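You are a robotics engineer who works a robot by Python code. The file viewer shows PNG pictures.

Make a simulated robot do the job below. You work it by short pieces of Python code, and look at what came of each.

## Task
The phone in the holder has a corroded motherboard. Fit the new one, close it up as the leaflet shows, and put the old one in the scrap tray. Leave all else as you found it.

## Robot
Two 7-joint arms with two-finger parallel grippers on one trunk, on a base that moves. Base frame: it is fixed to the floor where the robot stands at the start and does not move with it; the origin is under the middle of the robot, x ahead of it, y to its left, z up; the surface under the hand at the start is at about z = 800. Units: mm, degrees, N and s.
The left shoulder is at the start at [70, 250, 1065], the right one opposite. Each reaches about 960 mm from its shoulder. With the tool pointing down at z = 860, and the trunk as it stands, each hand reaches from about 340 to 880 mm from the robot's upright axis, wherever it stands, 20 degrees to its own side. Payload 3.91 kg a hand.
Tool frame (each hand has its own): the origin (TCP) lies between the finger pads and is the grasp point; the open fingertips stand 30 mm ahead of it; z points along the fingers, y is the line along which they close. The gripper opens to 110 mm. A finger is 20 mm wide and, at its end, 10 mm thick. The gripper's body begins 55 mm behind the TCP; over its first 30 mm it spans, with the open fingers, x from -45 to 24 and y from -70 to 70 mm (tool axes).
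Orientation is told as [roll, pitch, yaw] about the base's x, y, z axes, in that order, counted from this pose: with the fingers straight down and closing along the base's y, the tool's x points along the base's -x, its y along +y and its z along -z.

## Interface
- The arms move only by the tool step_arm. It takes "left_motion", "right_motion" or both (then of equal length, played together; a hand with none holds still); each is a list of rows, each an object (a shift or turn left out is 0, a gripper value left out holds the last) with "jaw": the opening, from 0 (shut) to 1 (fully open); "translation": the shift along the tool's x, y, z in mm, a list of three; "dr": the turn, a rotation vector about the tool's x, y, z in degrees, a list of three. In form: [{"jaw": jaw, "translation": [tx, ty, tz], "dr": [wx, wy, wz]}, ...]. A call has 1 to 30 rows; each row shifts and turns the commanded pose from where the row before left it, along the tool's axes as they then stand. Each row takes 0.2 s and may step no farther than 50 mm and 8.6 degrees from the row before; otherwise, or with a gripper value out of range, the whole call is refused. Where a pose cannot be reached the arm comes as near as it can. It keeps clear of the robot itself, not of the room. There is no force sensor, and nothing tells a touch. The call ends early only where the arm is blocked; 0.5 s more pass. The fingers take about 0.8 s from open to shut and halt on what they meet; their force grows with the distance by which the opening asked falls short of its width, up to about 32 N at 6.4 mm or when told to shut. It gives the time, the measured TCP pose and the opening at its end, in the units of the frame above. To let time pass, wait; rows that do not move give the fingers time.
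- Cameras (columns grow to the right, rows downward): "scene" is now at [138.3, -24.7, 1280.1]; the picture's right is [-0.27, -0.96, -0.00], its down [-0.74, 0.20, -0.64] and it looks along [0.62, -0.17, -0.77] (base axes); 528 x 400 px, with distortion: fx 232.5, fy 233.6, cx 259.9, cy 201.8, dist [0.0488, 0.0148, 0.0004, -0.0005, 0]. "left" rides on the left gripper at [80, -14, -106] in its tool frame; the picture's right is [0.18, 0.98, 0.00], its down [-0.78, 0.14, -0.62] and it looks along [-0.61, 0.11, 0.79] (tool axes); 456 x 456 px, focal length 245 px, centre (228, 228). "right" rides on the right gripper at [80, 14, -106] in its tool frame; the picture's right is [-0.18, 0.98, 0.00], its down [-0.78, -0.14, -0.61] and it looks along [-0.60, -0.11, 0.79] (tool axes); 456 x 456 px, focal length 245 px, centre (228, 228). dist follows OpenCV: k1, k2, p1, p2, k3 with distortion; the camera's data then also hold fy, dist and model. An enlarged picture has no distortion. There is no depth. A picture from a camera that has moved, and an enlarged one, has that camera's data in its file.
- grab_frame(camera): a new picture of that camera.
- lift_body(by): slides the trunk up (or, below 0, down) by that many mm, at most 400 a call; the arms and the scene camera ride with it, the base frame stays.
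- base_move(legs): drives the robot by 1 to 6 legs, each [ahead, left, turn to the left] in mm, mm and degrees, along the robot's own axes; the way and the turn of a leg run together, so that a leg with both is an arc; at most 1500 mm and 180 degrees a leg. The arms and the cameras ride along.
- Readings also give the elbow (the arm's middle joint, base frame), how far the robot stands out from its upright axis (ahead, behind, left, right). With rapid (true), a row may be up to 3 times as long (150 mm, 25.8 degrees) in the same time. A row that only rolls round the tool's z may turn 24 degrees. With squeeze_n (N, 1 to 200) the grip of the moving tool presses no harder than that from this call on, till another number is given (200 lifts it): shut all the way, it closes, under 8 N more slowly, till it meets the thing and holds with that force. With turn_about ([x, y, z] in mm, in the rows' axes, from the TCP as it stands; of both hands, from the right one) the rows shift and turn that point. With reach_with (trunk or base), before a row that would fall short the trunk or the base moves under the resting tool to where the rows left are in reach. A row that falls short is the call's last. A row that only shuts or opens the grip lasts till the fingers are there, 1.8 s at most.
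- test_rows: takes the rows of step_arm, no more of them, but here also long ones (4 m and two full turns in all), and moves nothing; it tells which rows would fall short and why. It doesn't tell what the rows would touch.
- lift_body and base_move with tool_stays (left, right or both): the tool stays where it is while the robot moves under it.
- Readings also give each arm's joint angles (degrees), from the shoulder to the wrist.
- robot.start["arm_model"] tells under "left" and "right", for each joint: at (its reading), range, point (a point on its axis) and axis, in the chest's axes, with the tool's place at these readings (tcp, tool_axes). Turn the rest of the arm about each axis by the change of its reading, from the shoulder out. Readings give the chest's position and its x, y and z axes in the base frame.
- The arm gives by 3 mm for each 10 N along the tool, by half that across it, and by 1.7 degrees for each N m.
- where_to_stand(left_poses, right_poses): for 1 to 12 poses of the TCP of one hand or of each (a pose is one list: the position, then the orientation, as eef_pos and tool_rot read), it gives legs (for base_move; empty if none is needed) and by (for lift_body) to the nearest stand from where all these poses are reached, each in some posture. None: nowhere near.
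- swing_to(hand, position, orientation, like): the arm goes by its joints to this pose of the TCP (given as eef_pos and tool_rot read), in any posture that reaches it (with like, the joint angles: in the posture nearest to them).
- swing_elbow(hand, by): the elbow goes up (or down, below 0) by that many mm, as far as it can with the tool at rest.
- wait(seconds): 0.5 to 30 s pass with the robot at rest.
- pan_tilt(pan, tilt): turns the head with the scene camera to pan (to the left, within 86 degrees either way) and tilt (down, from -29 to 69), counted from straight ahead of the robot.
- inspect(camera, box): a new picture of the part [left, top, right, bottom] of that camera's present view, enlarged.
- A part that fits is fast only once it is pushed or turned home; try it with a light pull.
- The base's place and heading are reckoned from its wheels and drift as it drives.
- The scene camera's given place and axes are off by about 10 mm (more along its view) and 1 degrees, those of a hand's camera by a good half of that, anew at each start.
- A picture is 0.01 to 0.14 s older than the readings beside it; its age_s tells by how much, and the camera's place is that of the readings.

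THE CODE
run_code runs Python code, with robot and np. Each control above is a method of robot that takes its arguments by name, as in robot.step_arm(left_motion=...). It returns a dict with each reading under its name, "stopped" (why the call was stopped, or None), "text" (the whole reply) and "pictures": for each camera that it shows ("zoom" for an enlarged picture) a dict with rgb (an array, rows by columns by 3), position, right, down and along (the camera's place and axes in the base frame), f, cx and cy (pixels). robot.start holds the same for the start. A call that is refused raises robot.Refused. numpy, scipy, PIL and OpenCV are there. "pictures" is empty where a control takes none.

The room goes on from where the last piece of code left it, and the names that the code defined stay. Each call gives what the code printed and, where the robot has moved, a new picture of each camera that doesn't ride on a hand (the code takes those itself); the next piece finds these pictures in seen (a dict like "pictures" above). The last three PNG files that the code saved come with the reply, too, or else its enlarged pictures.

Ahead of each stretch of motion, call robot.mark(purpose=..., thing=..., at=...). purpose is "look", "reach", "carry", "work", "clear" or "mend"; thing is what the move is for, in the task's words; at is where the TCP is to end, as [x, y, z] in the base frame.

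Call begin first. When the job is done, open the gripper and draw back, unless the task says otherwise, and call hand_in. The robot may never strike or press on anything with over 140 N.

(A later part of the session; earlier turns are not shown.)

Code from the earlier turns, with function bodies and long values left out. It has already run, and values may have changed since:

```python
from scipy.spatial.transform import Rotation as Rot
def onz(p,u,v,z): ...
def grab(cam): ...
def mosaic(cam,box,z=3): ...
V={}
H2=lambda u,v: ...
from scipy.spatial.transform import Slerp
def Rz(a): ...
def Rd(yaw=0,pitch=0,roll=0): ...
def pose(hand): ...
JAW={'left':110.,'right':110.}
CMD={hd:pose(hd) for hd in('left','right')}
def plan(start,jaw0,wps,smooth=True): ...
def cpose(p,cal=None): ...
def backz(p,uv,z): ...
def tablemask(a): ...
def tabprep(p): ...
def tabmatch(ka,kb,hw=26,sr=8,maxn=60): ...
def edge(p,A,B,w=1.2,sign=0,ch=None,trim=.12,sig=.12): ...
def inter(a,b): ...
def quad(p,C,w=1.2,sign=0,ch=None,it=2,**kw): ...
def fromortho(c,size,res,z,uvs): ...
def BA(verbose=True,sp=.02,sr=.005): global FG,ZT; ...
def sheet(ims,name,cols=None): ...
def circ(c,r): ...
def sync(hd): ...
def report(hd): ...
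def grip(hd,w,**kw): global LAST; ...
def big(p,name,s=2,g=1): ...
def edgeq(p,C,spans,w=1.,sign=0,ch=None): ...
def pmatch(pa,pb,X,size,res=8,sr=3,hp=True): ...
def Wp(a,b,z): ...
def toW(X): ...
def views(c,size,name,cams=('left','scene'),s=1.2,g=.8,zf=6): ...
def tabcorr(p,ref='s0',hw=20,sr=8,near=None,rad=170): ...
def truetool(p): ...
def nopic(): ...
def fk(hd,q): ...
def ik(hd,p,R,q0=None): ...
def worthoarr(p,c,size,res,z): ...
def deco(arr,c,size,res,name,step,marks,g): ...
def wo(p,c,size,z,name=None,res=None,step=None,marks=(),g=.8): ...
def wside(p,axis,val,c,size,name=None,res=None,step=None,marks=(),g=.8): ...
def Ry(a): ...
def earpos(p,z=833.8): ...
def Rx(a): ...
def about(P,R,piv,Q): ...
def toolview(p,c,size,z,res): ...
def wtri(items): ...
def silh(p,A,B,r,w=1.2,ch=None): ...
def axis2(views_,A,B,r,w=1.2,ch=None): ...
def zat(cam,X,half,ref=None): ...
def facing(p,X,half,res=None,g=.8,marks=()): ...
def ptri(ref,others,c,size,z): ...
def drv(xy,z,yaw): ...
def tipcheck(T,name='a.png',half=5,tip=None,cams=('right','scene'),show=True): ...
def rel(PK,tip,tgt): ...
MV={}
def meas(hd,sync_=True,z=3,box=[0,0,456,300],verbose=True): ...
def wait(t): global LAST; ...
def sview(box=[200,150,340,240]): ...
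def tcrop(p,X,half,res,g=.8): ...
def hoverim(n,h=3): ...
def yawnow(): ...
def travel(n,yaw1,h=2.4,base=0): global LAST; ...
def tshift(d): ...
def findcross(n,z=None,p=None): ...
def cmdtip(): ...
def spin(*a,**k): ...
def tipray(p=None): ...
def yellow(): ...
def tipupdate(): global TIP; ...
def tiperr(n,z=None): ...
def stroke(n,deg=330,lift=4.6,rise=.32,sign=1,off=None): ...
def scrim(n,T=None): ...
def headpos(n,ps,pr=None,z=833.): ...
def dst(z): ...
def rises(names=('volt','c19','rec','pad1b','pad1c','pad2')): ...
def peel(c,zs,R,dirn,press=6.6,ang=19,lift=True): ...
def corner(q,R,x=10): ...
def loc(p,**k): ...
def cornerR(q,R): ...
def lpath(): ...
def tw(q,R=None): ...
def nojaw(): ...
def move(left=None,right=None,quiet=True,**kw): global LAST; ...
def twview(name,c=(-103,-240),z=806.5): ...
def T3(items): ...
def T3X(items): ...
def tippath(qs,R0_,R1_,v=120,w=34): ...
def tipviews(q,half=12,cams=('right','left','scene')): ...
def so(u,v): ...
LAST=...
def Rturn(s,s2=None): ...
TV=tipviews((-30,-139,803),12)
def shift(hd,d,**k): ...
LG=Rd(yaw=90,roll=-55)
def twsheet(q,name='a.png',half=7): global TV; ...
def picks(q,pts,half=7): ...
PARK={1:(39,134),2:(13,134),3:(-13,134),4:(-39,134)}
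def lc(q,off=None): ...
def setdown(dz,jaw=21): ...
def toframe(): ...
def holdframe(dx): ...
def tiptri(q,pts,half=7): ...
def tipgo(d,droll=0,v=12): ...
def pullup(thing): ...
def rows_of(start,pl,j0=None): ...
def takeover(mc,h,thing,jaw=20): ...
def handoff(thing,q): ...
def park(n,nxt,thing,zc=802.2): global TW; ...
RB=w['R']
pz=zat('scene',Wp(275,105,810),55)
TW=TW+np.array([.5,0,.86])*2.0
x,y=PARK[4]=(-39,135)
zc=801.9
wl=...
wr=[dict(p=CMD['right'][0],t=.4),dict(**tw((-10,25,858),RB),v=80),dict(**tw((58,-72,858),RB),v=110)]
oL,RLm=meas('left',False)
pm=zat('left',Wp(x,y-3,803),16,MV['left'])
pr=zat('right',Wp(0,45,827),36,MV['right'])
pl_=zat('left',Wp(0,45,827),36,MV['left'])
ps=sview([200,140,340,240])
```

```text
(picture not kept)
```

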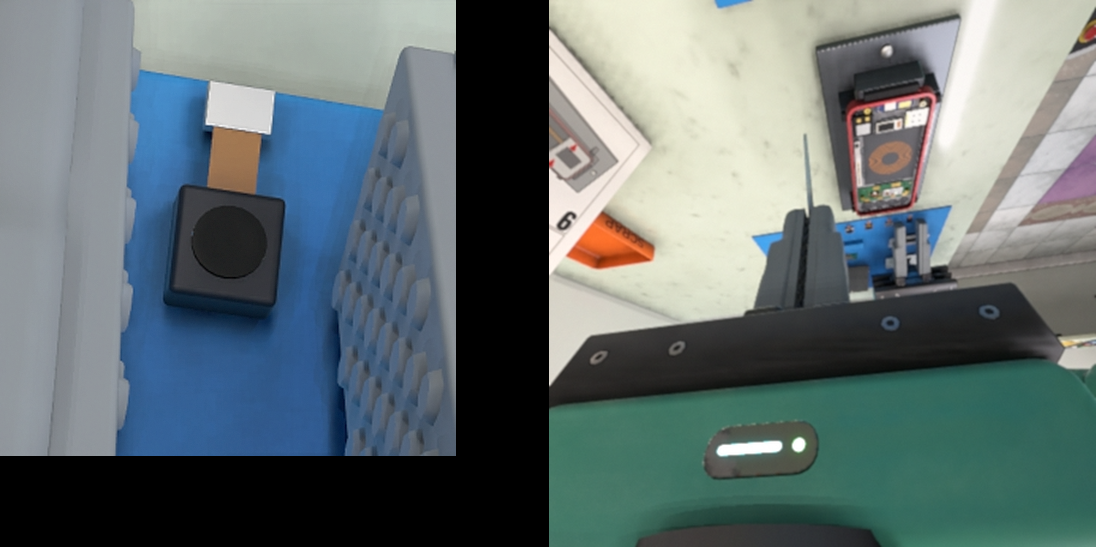

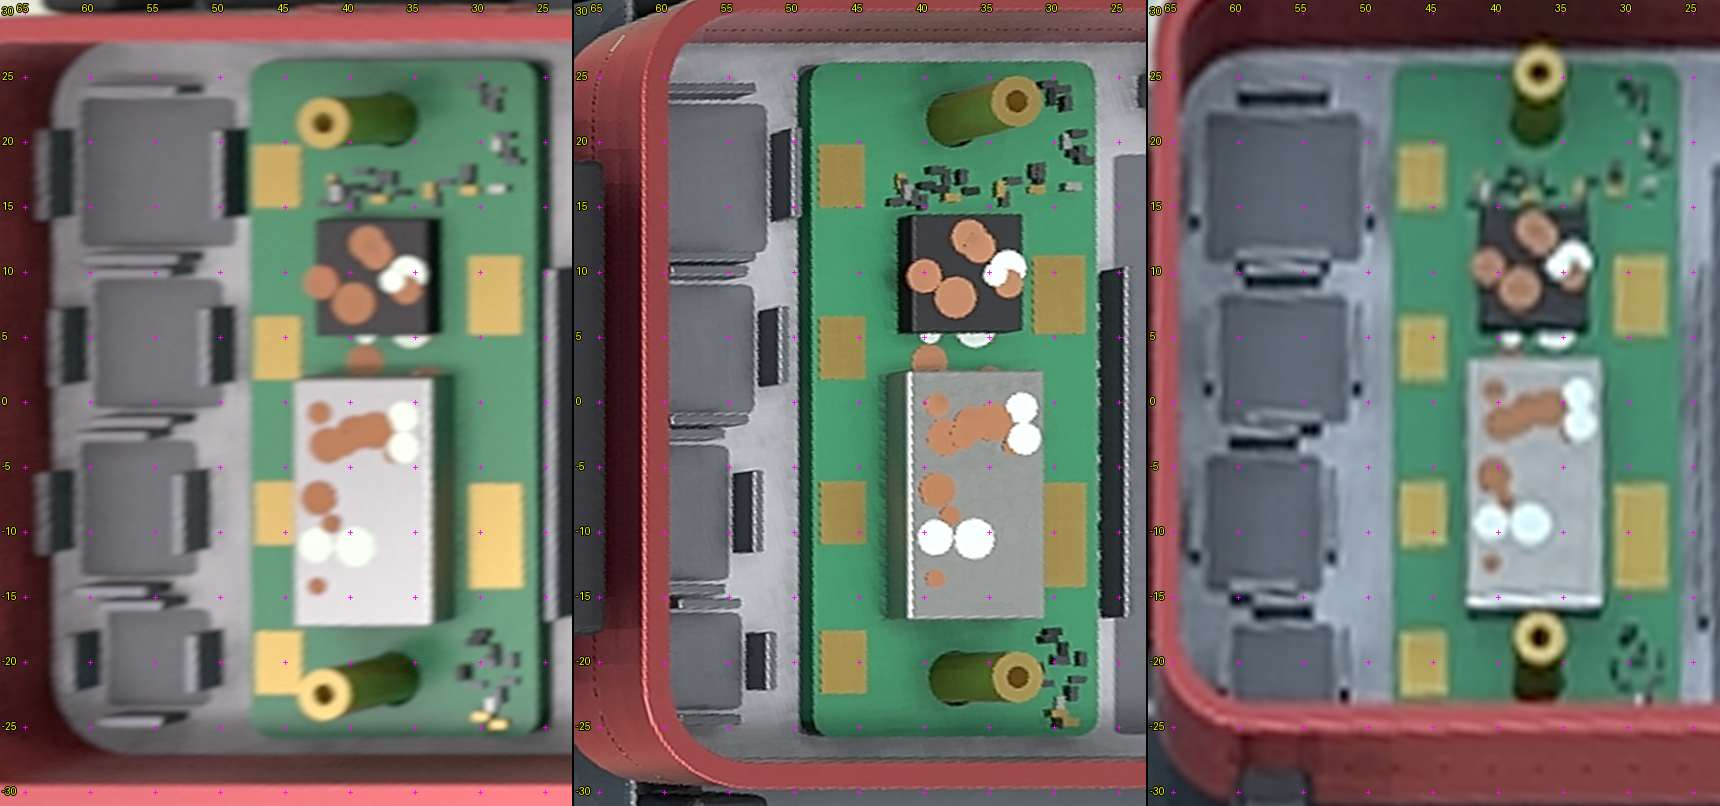

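```python
R0b=Rd(yaw=0);p0=CMD['left'][0]
sl=Slerp([0,1],Rot.from_matrix(np.array([LG,R0b])))
wl=[dict(p=p0+[0,0,14],v=50),dict(p=Wp(-32,130,880),R=sl(.25).as_matrix(),w=40),dict(p=Wp(-12,65,895),R=sl(.75).as_matrix(),w=40),dict(p=Wp(-5,37.2,882),R=R0b,w=40),dict(p=Wp(-5,37.2,866),R=R0b,v=40)]
robot.mark(purpose='reach',thing='old motherboard',at=wl[-1]['p'].tolist())
move(left=wl)
oL,RLm=meas('left',False);print(LAST['left_width'],LAST['left_joint angles'])
o,R=meas('right',False,box=[0,100,456,300]);ps=sview([200,140,340,240])
pl_=zat('left',Wp(0,40,827),40,MV['left']);V['l_pockets']=pl_
nopic();big(grab('left'),'a.png',1.6);wo(pl_,(0,42),(62,50),826.5,'b.png',res=14);twsheet((-5,37,830),'c.png',half=22)
```

```text
meas left [ -5.78  34.34 866.34] err [-0.78 -2.86  0.34] [ 0.24 -0.38  0.02]
16.2 [94.3, 20.9, -95.6, 105.2, 92.2, -85.0, 90.9]
meas right [ 57.76 -90.86 949.3 ] err [ 0.01 -1.77 -0.5 ] [-0.35  0.01  0.04]
at 545 s; pictures: scene, a.png, b.png, c.png
```

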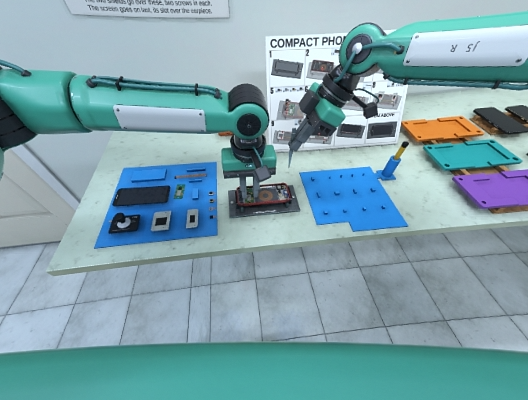

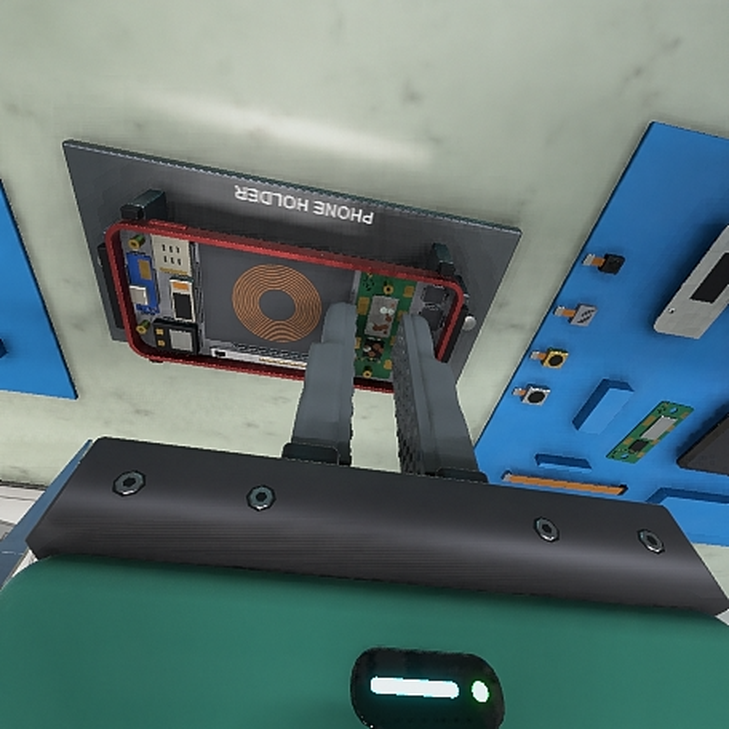

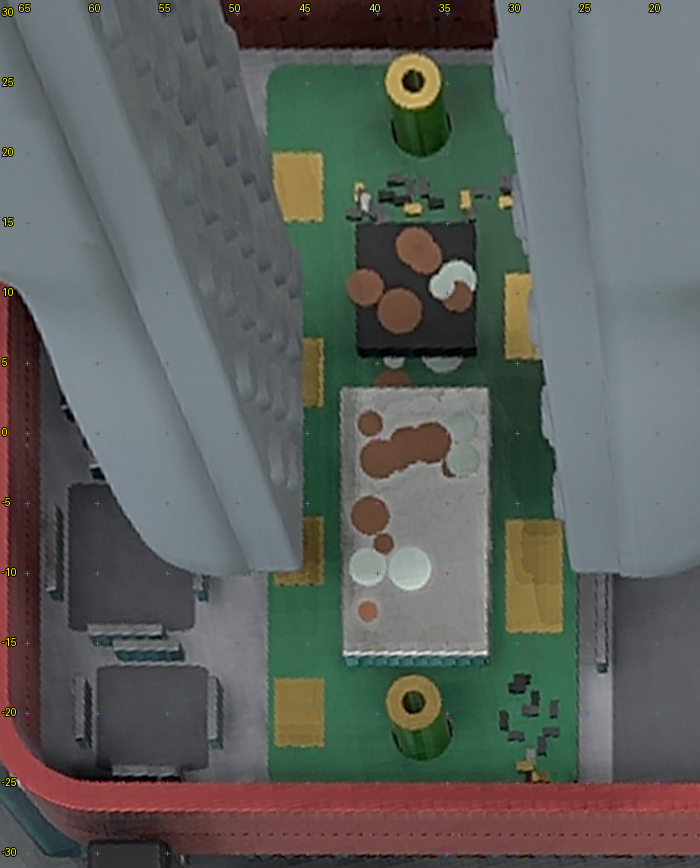

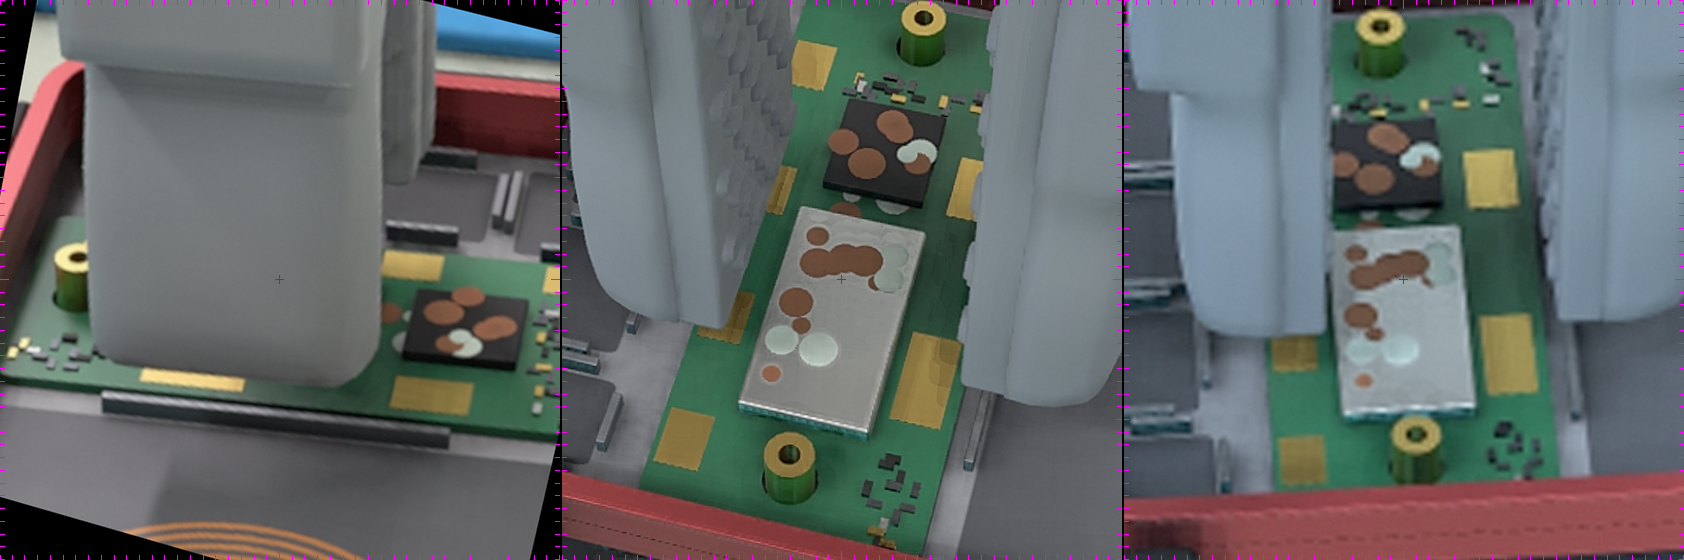

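```python
q=(-14,28,827);twsheet(q,'a.png',half=7)
TVa=TV
q2=(-16,52,827);twsheet(q2,'b.png',half=7);TVb=TV
```

```text
at 545 s; pictures: a.png, b.png
```

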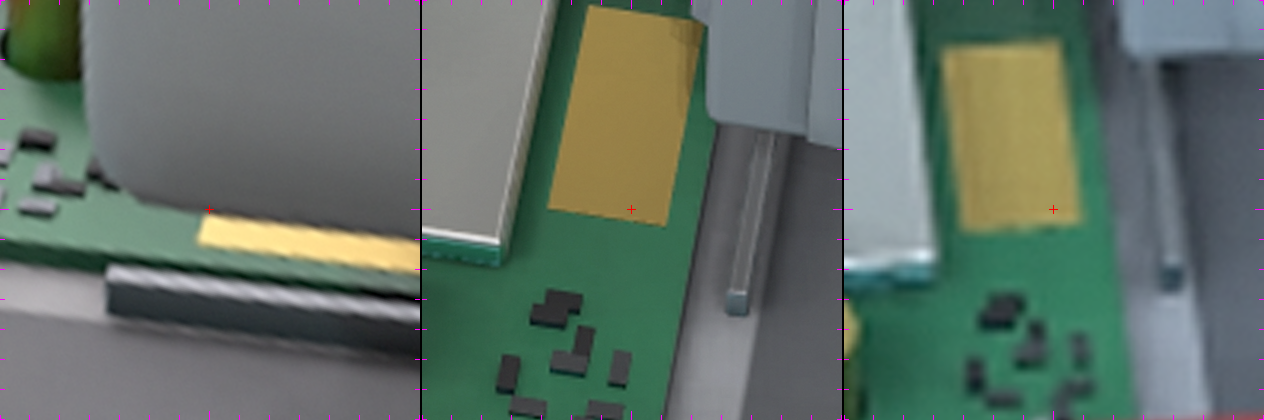

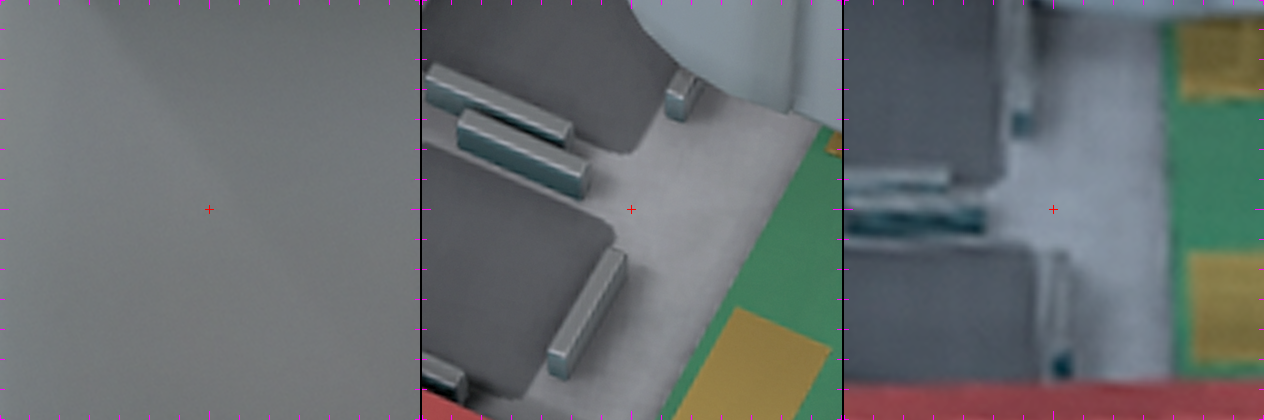

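```python
w1=shift('left',(.7,2.8,-5),v=25);w2=shift('left',(.7,2.8,-9.6),v=10)
robot.mark(purpose='reach',thing='old motherboard',at=w2['p'].tolist())
move(left=[w1,w2])
oL,RLm=meas('left',False);print('tips',toW(oL+RLm@[0,0,30]),toW(oL+RLm@[10,0,30]),toW(oL+RLm@[-10,0,30]))
o,R=meas('right',False,box=[0,100,456,300])
nopic();twsheet((-10,35,828),'c.png',half=13)
```

```text
meas left [ -5.8   36.91 858.17] err [-1.5  -3.09  1.77] [ 0.26 -0.38  0.03]
tips [ -5.6   37.04 828.17] [-15.6   37.04 828.11] [  4.4   37.05 828.24]
meas right [ 57.7  -90.96 949.28] err [-0.05 -1.88 -0.52] [-0.35  0.01  0.03]
at 546 s; pictures: scene, z.png, c.png
```

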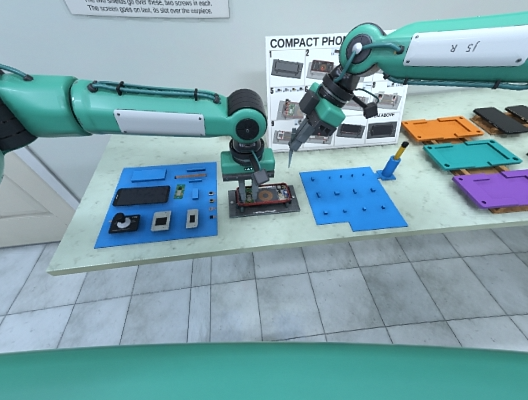

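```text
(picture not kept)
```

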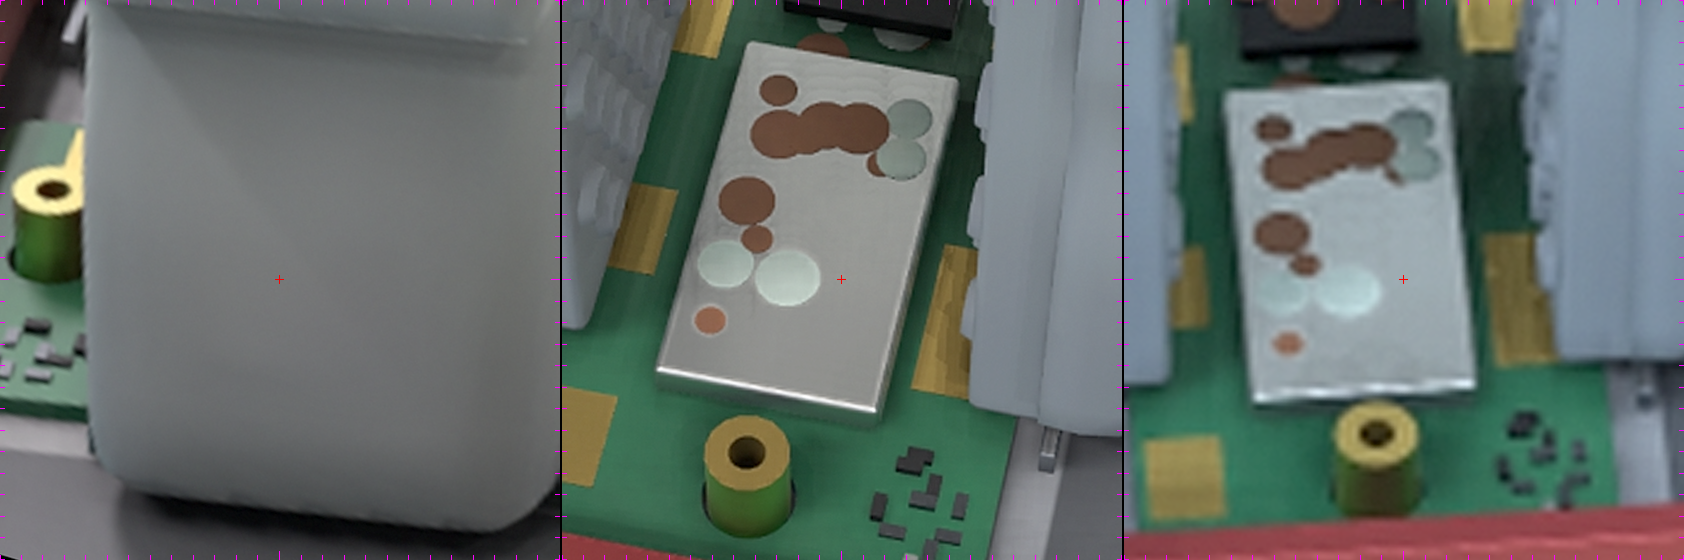

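```python
move(left=[shift('left',(0,0,-.8),t=.2)])
oL,RLm=meas('left',False);print('tips',toW(oL+RLm@[0,0,30]))
grip('left',0,squeeze_n=7)
oL,RLm=meas('left',False);print('tips',toW(oL+RLm@[0,0,30]))
nopic();twsheet((-10,35,828),'c.png',half=13)
```

```text
meas left [ -5.51  37.07 858.11] err [-1.21 -2.93  2.51] [ 0.25 -0.29  0.07]
tips [ -5.36  37.2  828.11]
left at [ 513.52 -190.06  856.4 ] rpy [0.16 0.06 6.86] err [-0.84 -1.59  0.8 ] [0.16 0.08 0.16] | read-cam [ 1.23 -2.77  0.34] w 9.7 q [93, 21, -96, 105, 92, -85, 90]
meas left [ -4.68  37.2  858.13] err [-0.38 -2.8   2.53] [ 0.26 -0.07  0.13]
tips [ -4.65  37.34 828.13]
at 547 s; pictures: scene, z.png, c.png
```

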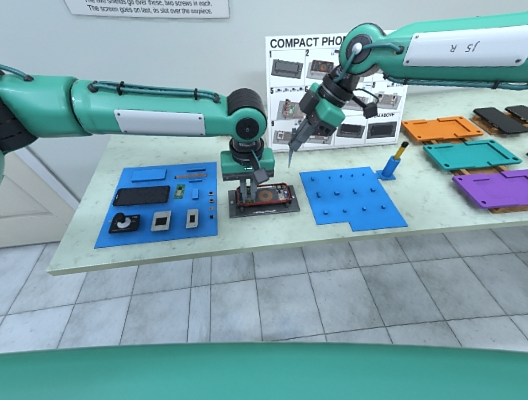

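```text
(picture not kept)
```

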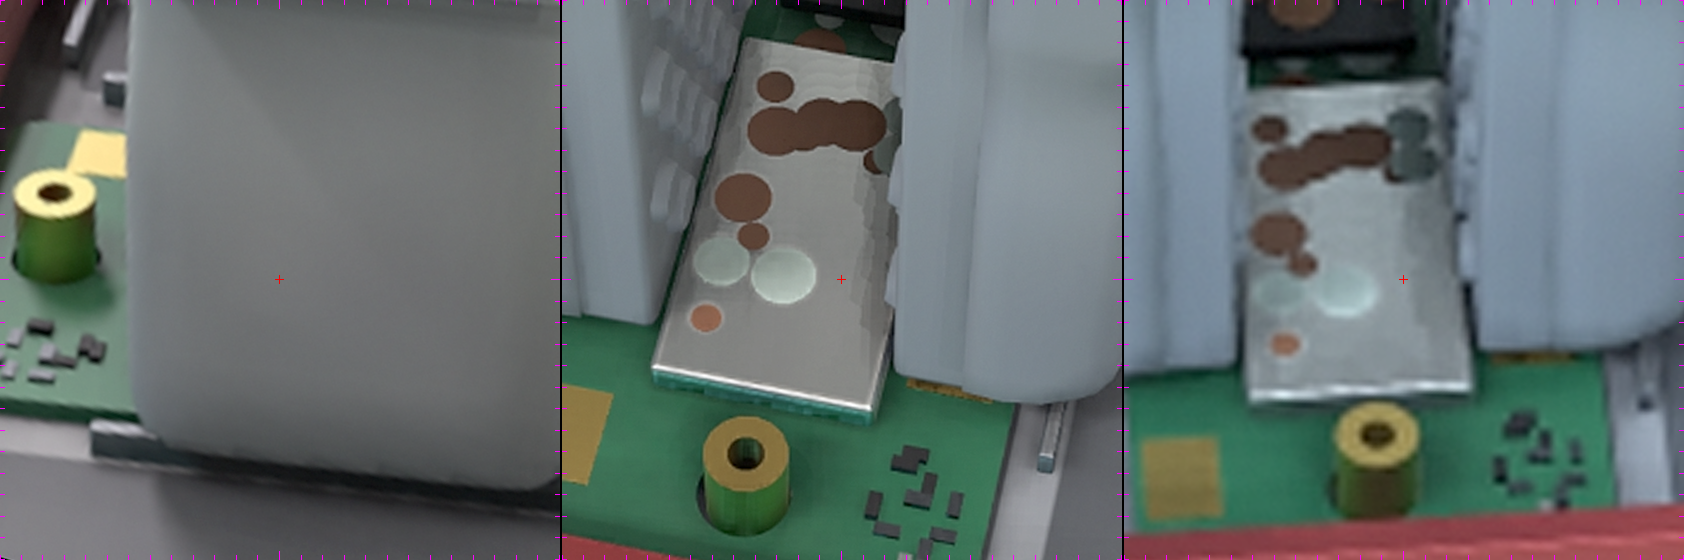

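```python
FT=31.3
w=shift('left',(0,0,10.5),v=9)
robot.mark(purpose='carry',thing='old motherboard',at=w['p'].tolist())
move(left=[w])
oL,RLm=meas('left',False);print('tips',toW(oL+RLm@[0,0,FT]),LAST['left_width'])
nopic();twsheet((0,37,831),'c.png',half=30)
```

```text
meas left [ -4.53  38.74 867.3 ] err [-0.23 -1.26  1.2 ] [ 0.21 -0.04  0.16]
tips [ -4.51  38.86 836.  ] 9.7
at 550 s; pictures: scene, z.png, c.png
```

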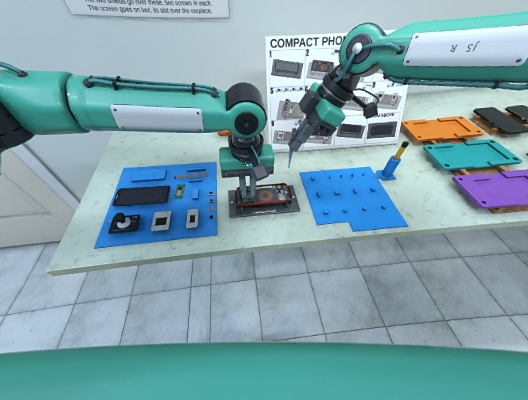

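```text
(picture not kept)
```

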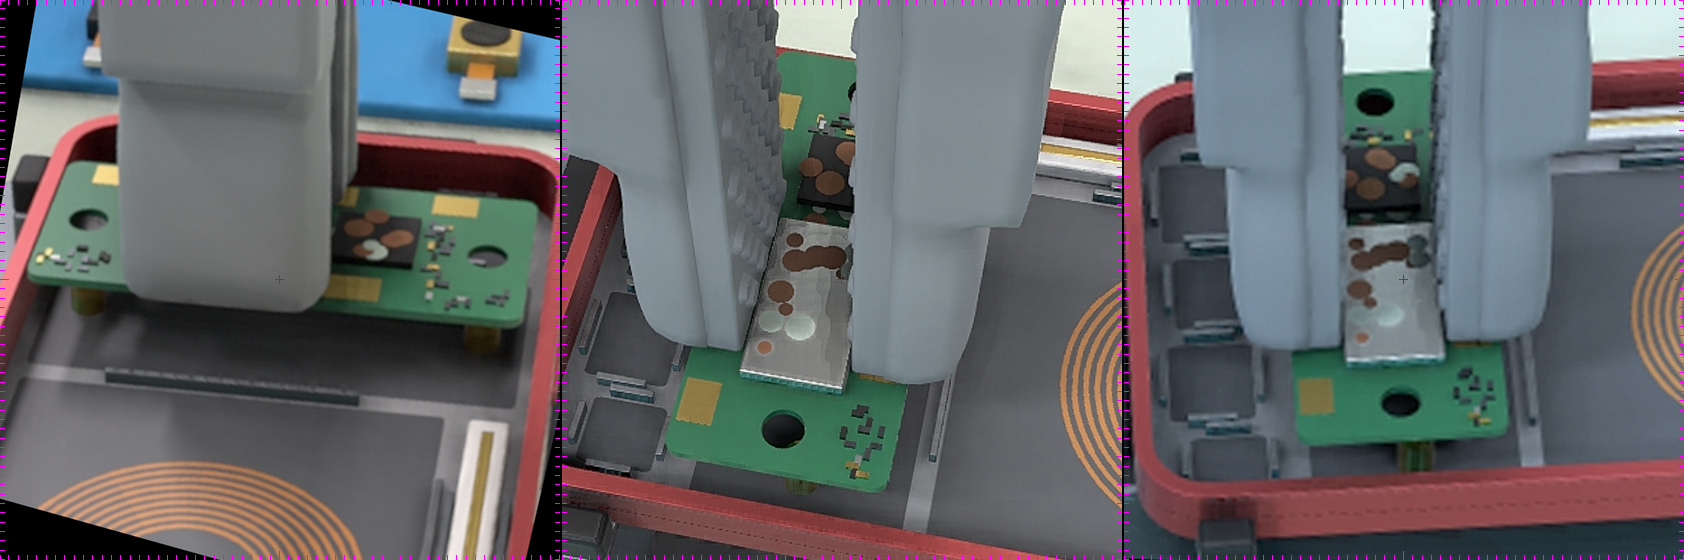

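```python
for k in ['s0','s1']:
    try: wo(V[k],(345,40),(170,230),820,k+'.png',res=4)
    except Exception as e: print(e)
for pitch in (0,):
    wl=[shift('left',(0,0,25),v=60),dict(p=Wp(120,55,905),v=150),dict(p=Wp(320,60,895),v=150),dict(p=Wp(340,58,875),v=80),dict(p=Wp(340,58,838),v=40)]
    pl=plan(CMD['left'],JAW['left'],wl);print(robot.test_rows(left_motion=rows_of(CMD['left'],pl,JAW['left']))['text'][:900])
```

```text
left hand would fall short: row 14, 15, 16 (row 14: the arm is stretched; short by 13.0 mm and 0.0 degrees; no clear posture reaches the last pose from here; it does with the base 100.0 mm ahead and 0.0 to the left; it does with the tool turned by [4.0, -30.0, 0.0] degrees about the base axes; with reach_with the robot looks for a place from which the rows are in reach)
at 550 s; pictures: scene, s0.png, s1.png
```

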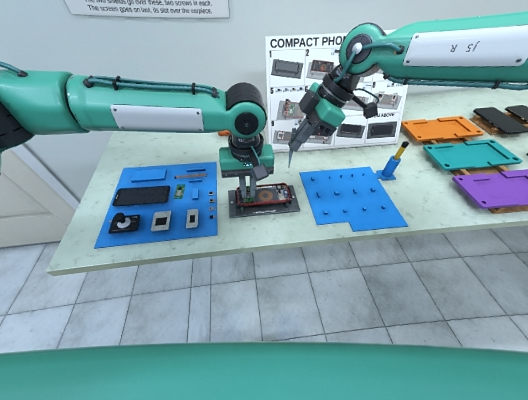

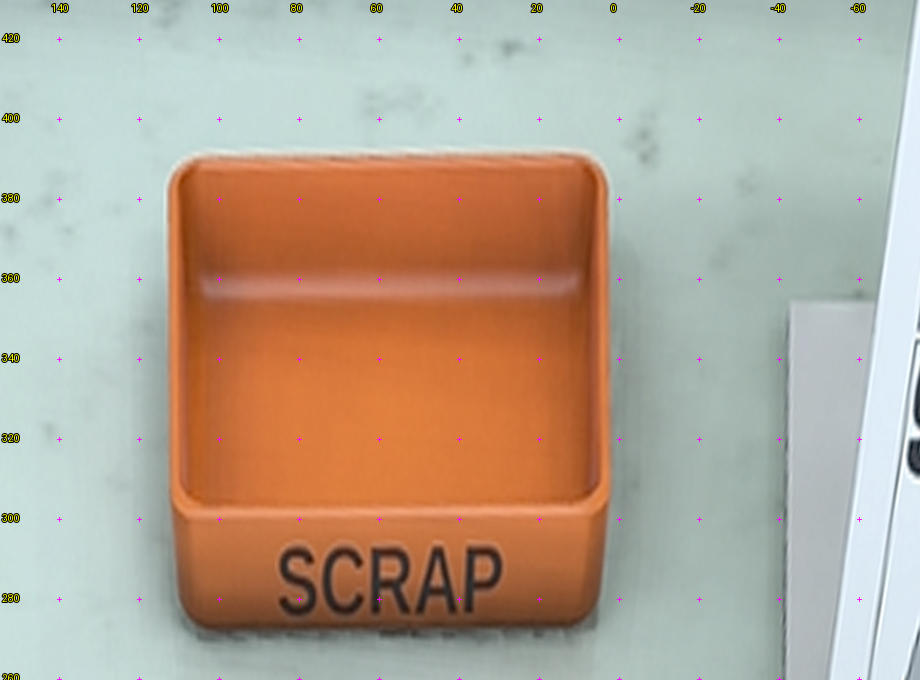

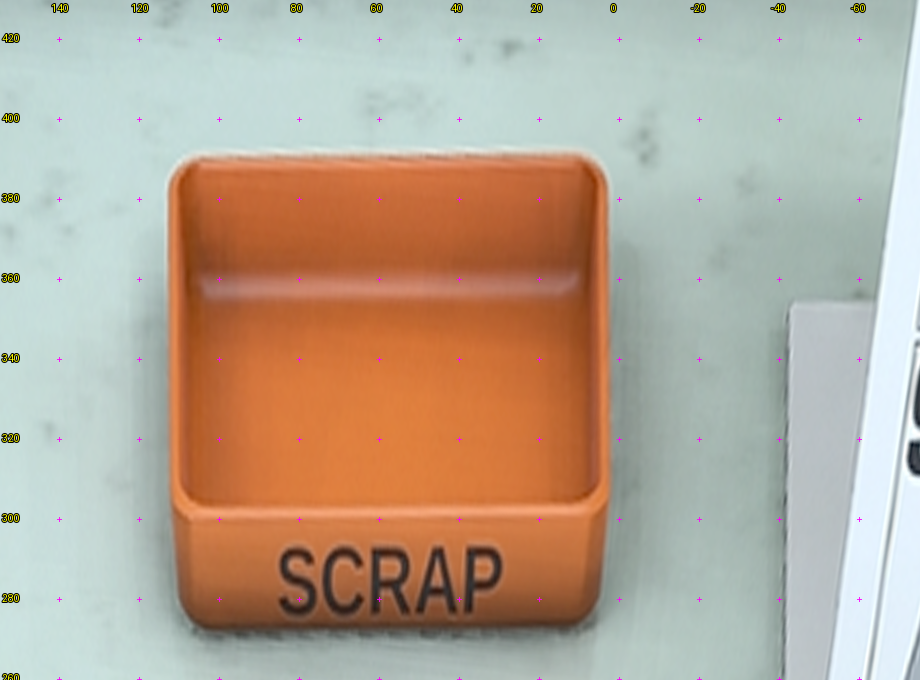

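```python
def ft(q,R_,**k): return dict(p=Wp(*q)-R_@[0,0,FT],R=R_,**k)
for pitch in (-6,-8,-10,-13):
    Rp=Rd(yaw=0,pitch=pitch)
    wl=[shift('left',(0,0,22),v=60),ft((120,55,868),Rd(pitch=pitch/2),v=160),ft((300,70,856),Rp,v=160),ft((333,72,842),Rp,v=90),ft((333,72,806),Rp,v=40)]
    pl=plan(CMD['left'],JAW['left'],wl);t=robot.test_rows(left_motion=rows_of(CMD['left'],pl,JAW['left']))['text'];print(pitch,t[:150])
    if t.startswith('every'): break
pitch-=2;Rp=Rd(yaw=0,pitch=pitch)
wl=[shift('left',(0,0,22),v=60),ft((120,55,868),Rd(pitch=pitch/2),v=160),ft((300,70,856),Rp,v=160),ft((333,72,842),Rp,v=90),ft((333,72,830),Rp,v=40)]
robot.mark(purpose='carry',thing='old motherboard',at=ft((333,72,807),Rp)['p'].tolist())
move(left=wl);print(LAST['left_width'],LAST['left_joint angles'],toW(LAST['left_eef_pos']),toW(CMD['left'][0]))
oL,RLm=meas('left',False);print(toW(oL+RLm@[0,0,FT]))
ps=sview([200,140,340,240]);V['s_empty']=ps
o,R=meas('right',False,box=[0,100,456,300]);V['r_empty']=zat('right',Wp(0,45,827),36,MV['right'])
nopic();wo(MV['left'],(340,60),(130,150),820,'a.png',res=5);big(zat('scene',Wp(340,60,815),70)|{},'b.png',1.5)
```

```text
-6 every row is in reach
9.7 [90.3, 0.1, -94.9, 26.8, 89.9, -81.1, 33.9] [328.12  71.   862.1 ] [328.64  72.   861.  ]
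meas left [328.74  71.75 861.55] err [ 0.1  -0.25  0.55] [-0.02 -0.05  0.03]
[333.12  71.74 830.56]
meas right [ 57.71 -90.91 949.27] err [-0.04 -1.83 -0.53] [-0.34  0.01  0.03]
at 554 s; pictures: scene, z.png, a.png, b.png
```

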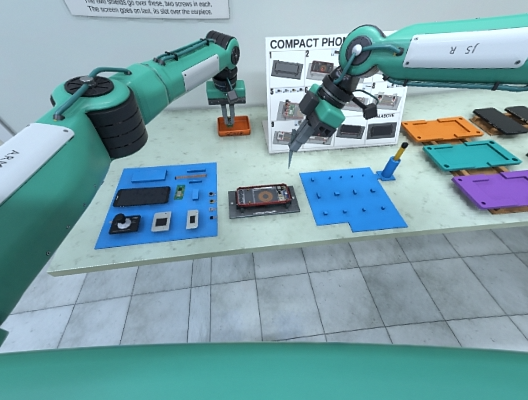

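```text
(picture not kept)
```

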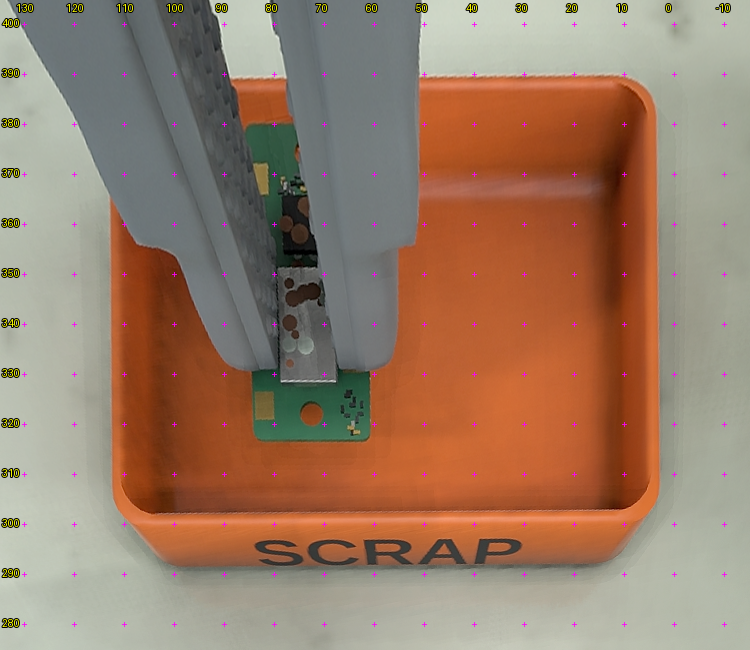

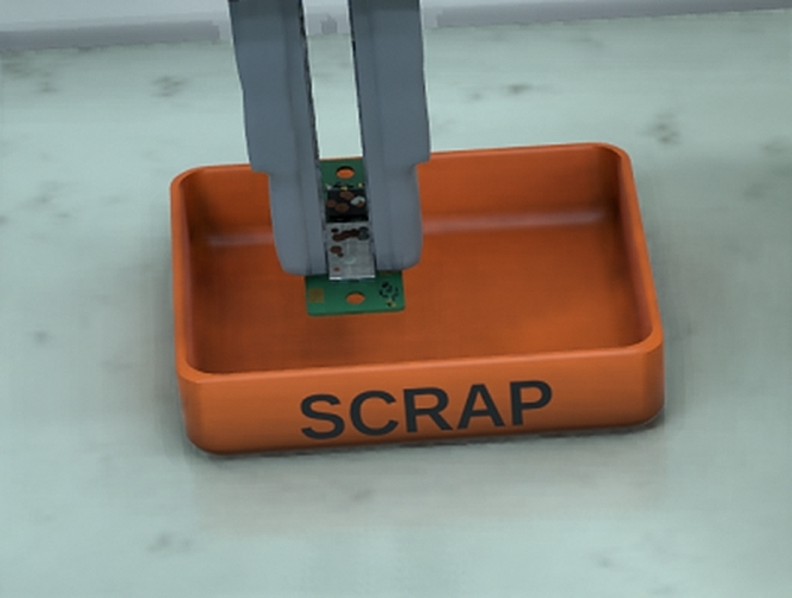

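```python
w=ft((335,71,806.3),Rp,v=35)
robot.mark(purpose='carry',thing='old motherboard',at=w['p'].tolist())
move(left=[w])
robot.mark(purpose='clear',thing='old motherboard',at=w['p'].tolist())
grip('left',17)
pz=zat('scene',Wp(340,60,810),70)
ps2=mosaic('scene',[150,150,300,240],6);loc(ps2,verbose=False);V['s_newb']=ps2
nopic();big(pz,'a.png',1.3);wo(ps2,(58,220),(70,50),802.6,'b.png',res=12)
sheet([wo(V['s_empty'],(0,45),(62,44),825.3,res=13),wo(V['r_empty'],(0,45),(62,44),825.3,res=13)],'c.png')
```

```text
left at [ 843.73 -120.43  837.27] rpy [ 0.11 -7.94  6.72] err [ 0.33 -1.82 -0.03] [0.1  0.08 0.04] | read-cam [-1.08 -0.11  2.47] w 16.6 q [88, -2, -95, 24, 89, -80, 32]
at 556 s; pictures: scene, a.png, b.png, c.png
```

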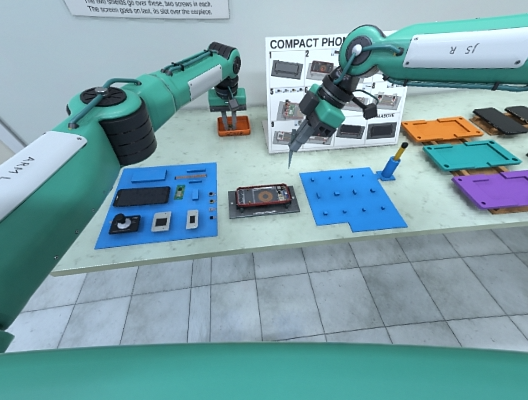

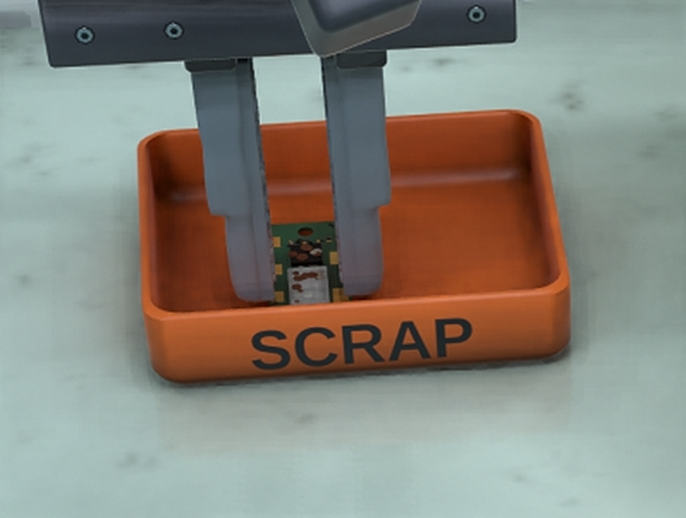

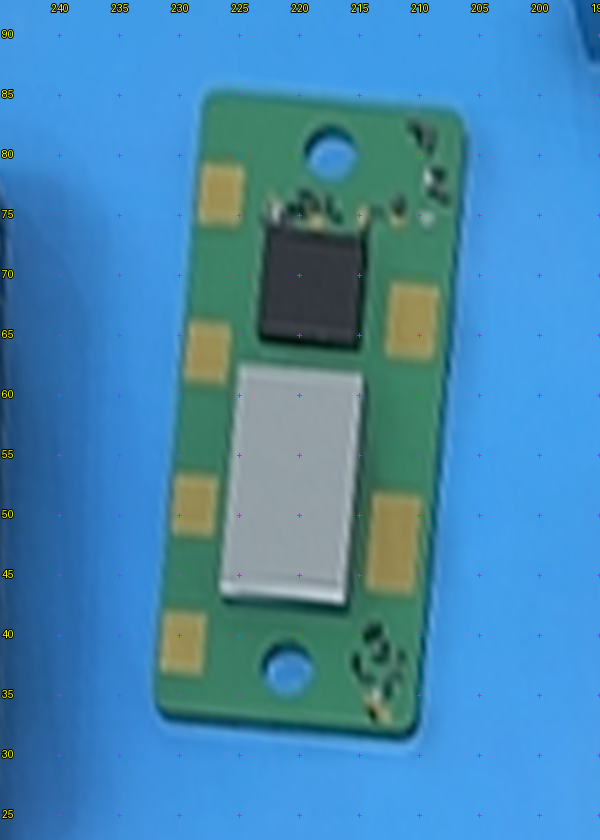

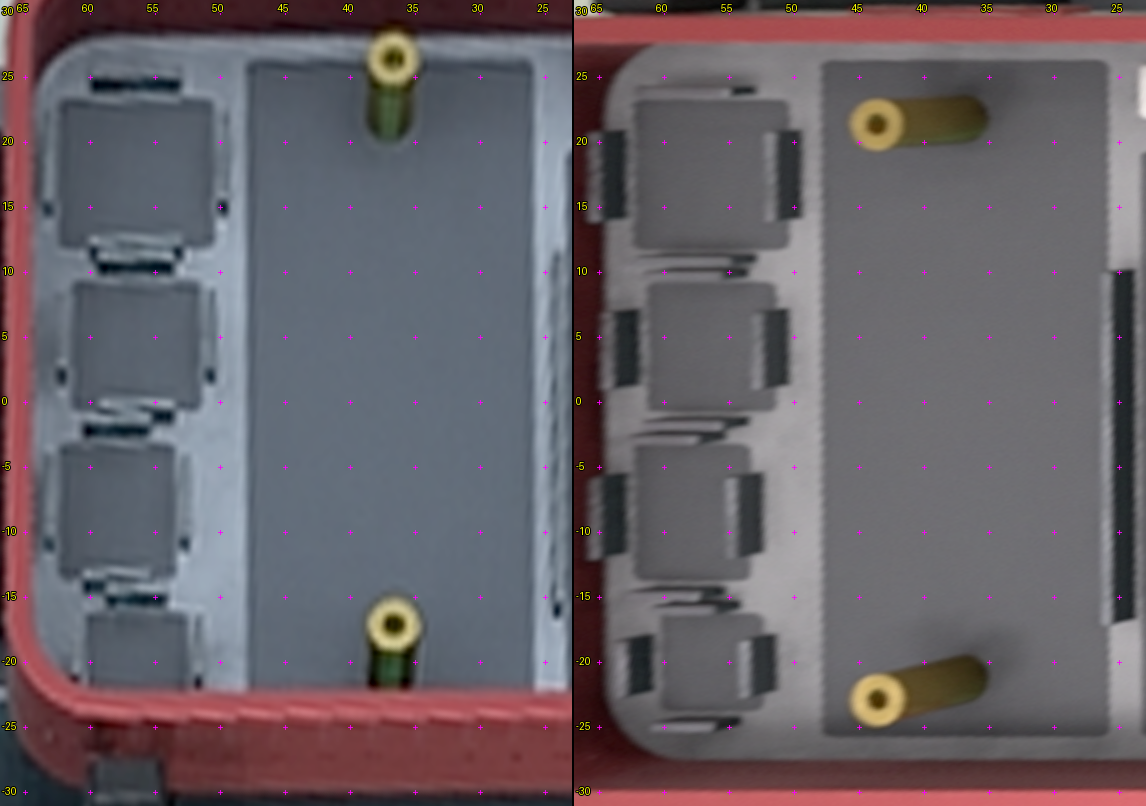

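```python
Rn=Rd(yaw=-4.8)
wl=[ft((335,71,836),Rp,v=70),ft((300,90,856),Rp,v=140),ft((90,200,850),Rn,v=170),ft((53.6,220.1,830),Rn,v=110),ft((53.6,220.1,812),Rn,v=50)]
robot.mark(purpose='reach',thing='new motherboard',at=wl[-1]['p'].tolist())
move(left=wl)
oL,RLm=meas('left',False);print(toW(oL+RLm@[0,0,FT]),LAST['left_width'])
pl_=zat('left',Wp(58,219,803),34,MV['left']);pz=zat('scene',Wp(340,60,810),70)
nopic();wo(pl_,(58,220),(70,50),802.6,'b.png',res=12);big(pz,'a.png',1.)
```

```text
meas left [ 53.04 218.16 844.09] err [-0.56 -1.94  0.79] [ 0.01 -0.4   0.26]
[ 53.26 218.17 812.8 ] 16.6
at 560 s; pictures: scene, z.png, b.png, a.png
```

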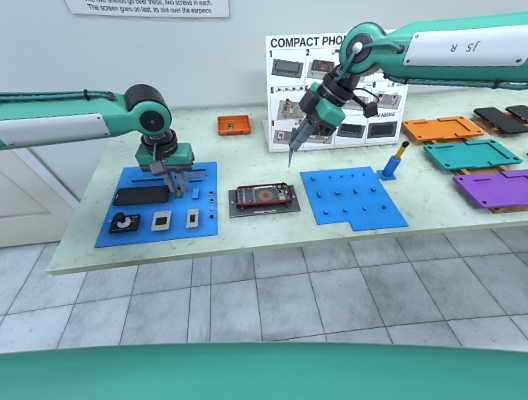

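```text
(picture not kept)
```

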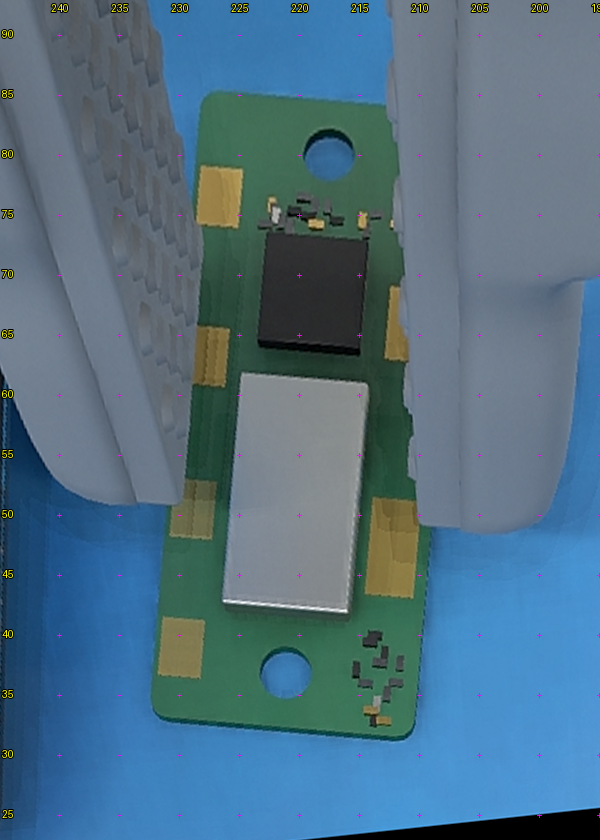

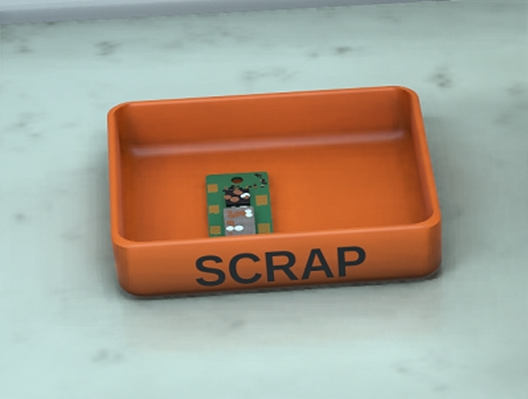

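```python
w1=shift('left',(0,2.0,-5),v=25);w2=shift('left',(0,2.0,-9.7),v=10)
robot.mark(purpose='reach',thing='new motherboard',at=w2['p'].tolist())
move(left=[w1,w2])
oL,RLm=meas('left',False);f=toW(oL+RLm@[0,0,FT]);print(f)
if f[2]>803.45: move(left=[shift('left',(0,0,803.0-f[2]),t=.2)]);oL,RLm=meas('left',False);print(toW(oL+RLm@[0,0,FT]))
grip('left',0,squeeze_n=7)
oL,RLm=meas('left',False);print(toW(oL+RLm@[0,0,FT]))
nopic();twsheet((50,220,804),'c.png',half=20)
```

```text
meas left [ 53.26 220.36 834.57] err [-0.34 -1.74  0.97] [ 0.06 -0.35  0.22]
[ 53.45 220.39 803.27]
left at [549.18  -4.17 832.92] rpy [ 0.03 -0.12  2.14] err [-1.44 -3.31 -0.68] [ 0.04 -0.12  0.24] | read-cam [0.27 0.53 0.62] w 9.6 q [92, 46, -97, 109, 89, -84, 66]
meas left [ 53.35 220.39 834.55] err [-0.25 -1.71  0.95] [ 0.02 -0.14  0.25]
[ 53.43 220.4  803.25]
at 562 s; pictures: scene, z.png, c.png
```

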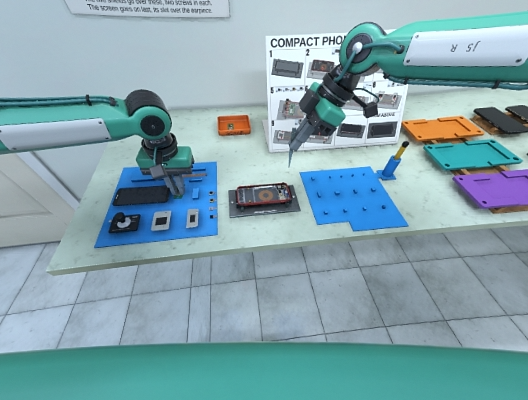

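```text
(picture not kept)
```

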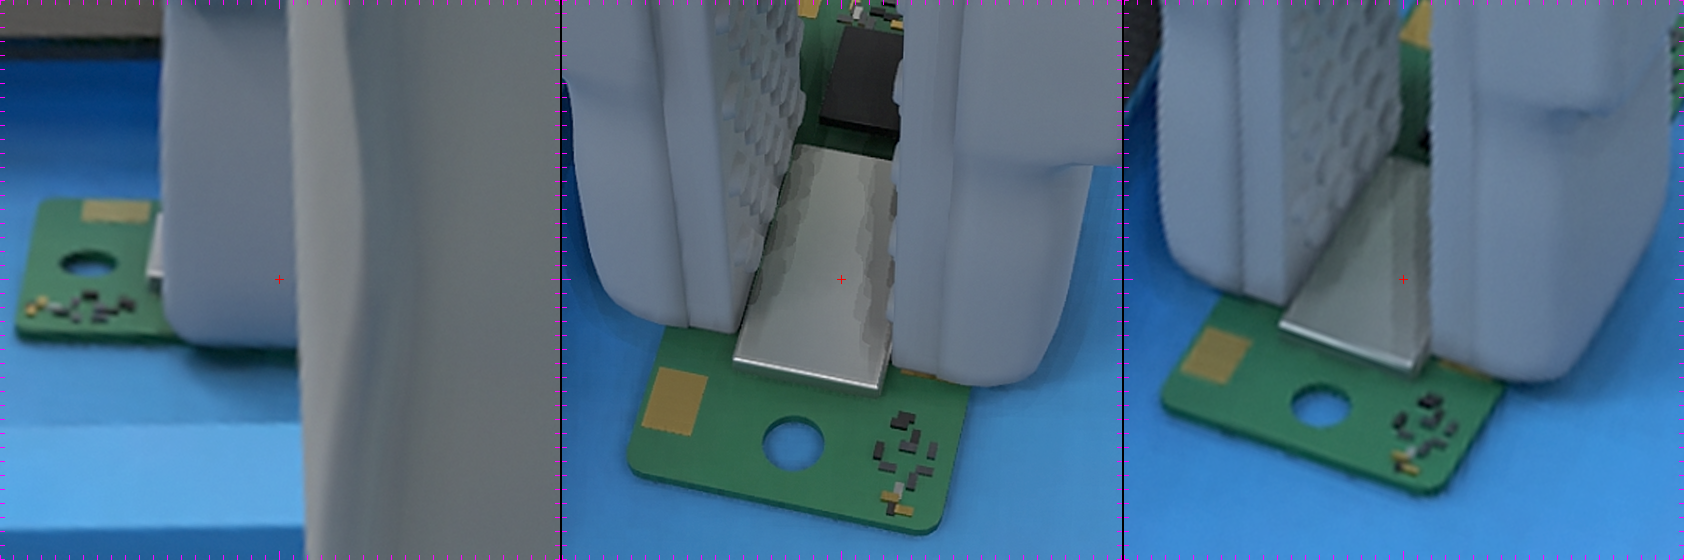

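```python
Rb=Rd(yaw=-0.15)
wl=[shift('left',(0,0,18),v=50),ft((45,195,846),Rn,v=110),ft((2,62,856),Rb,v=160),ft((-4.3,39.8,848),Rb,v=70),ft((-4.3,39.8,833.4),Rb,v=25)]
robot.mark(purpose='carry',thing='new motherboard',at=ft((-5,37.1,827),Rb)['p'].tolist())
move(left=wl)
oL,RLm=meas('left',False);print(toW(oL+RLm@[0,0,FT]),LAST['left_width'])
o,R=meas('right',False,box=[0,100,456,300]);ps=sview([200,140,340,240])
nopic();qa=(-21.3,36.6,831.5);qb=(21.7,36.7,831.5)
twsheet(qa,'a.png');TVa=TV;twsheet(qb,'b.png');TVb=TV
```

```text
meas left [ -4.97  37.63 866.19] err [-0.67 -2.17  1.49] [0.21 0.04 0.03]
[ -5.    37.75 834.89] 9.6
meas right [ 57.76 -90.9  949.26] err [ 0.01 -1.81 -0.54] [-0.34  0.02  0.03]
at 566 s; pictures: scene, z.png, a.png, b.png
```

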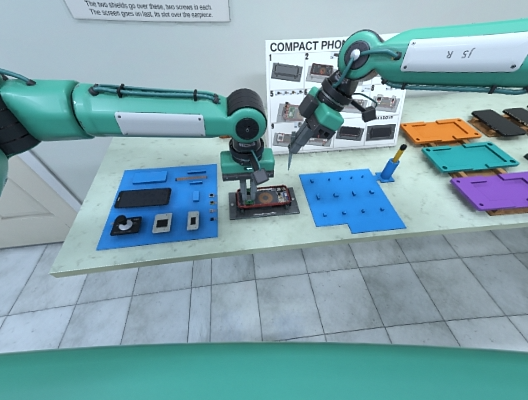

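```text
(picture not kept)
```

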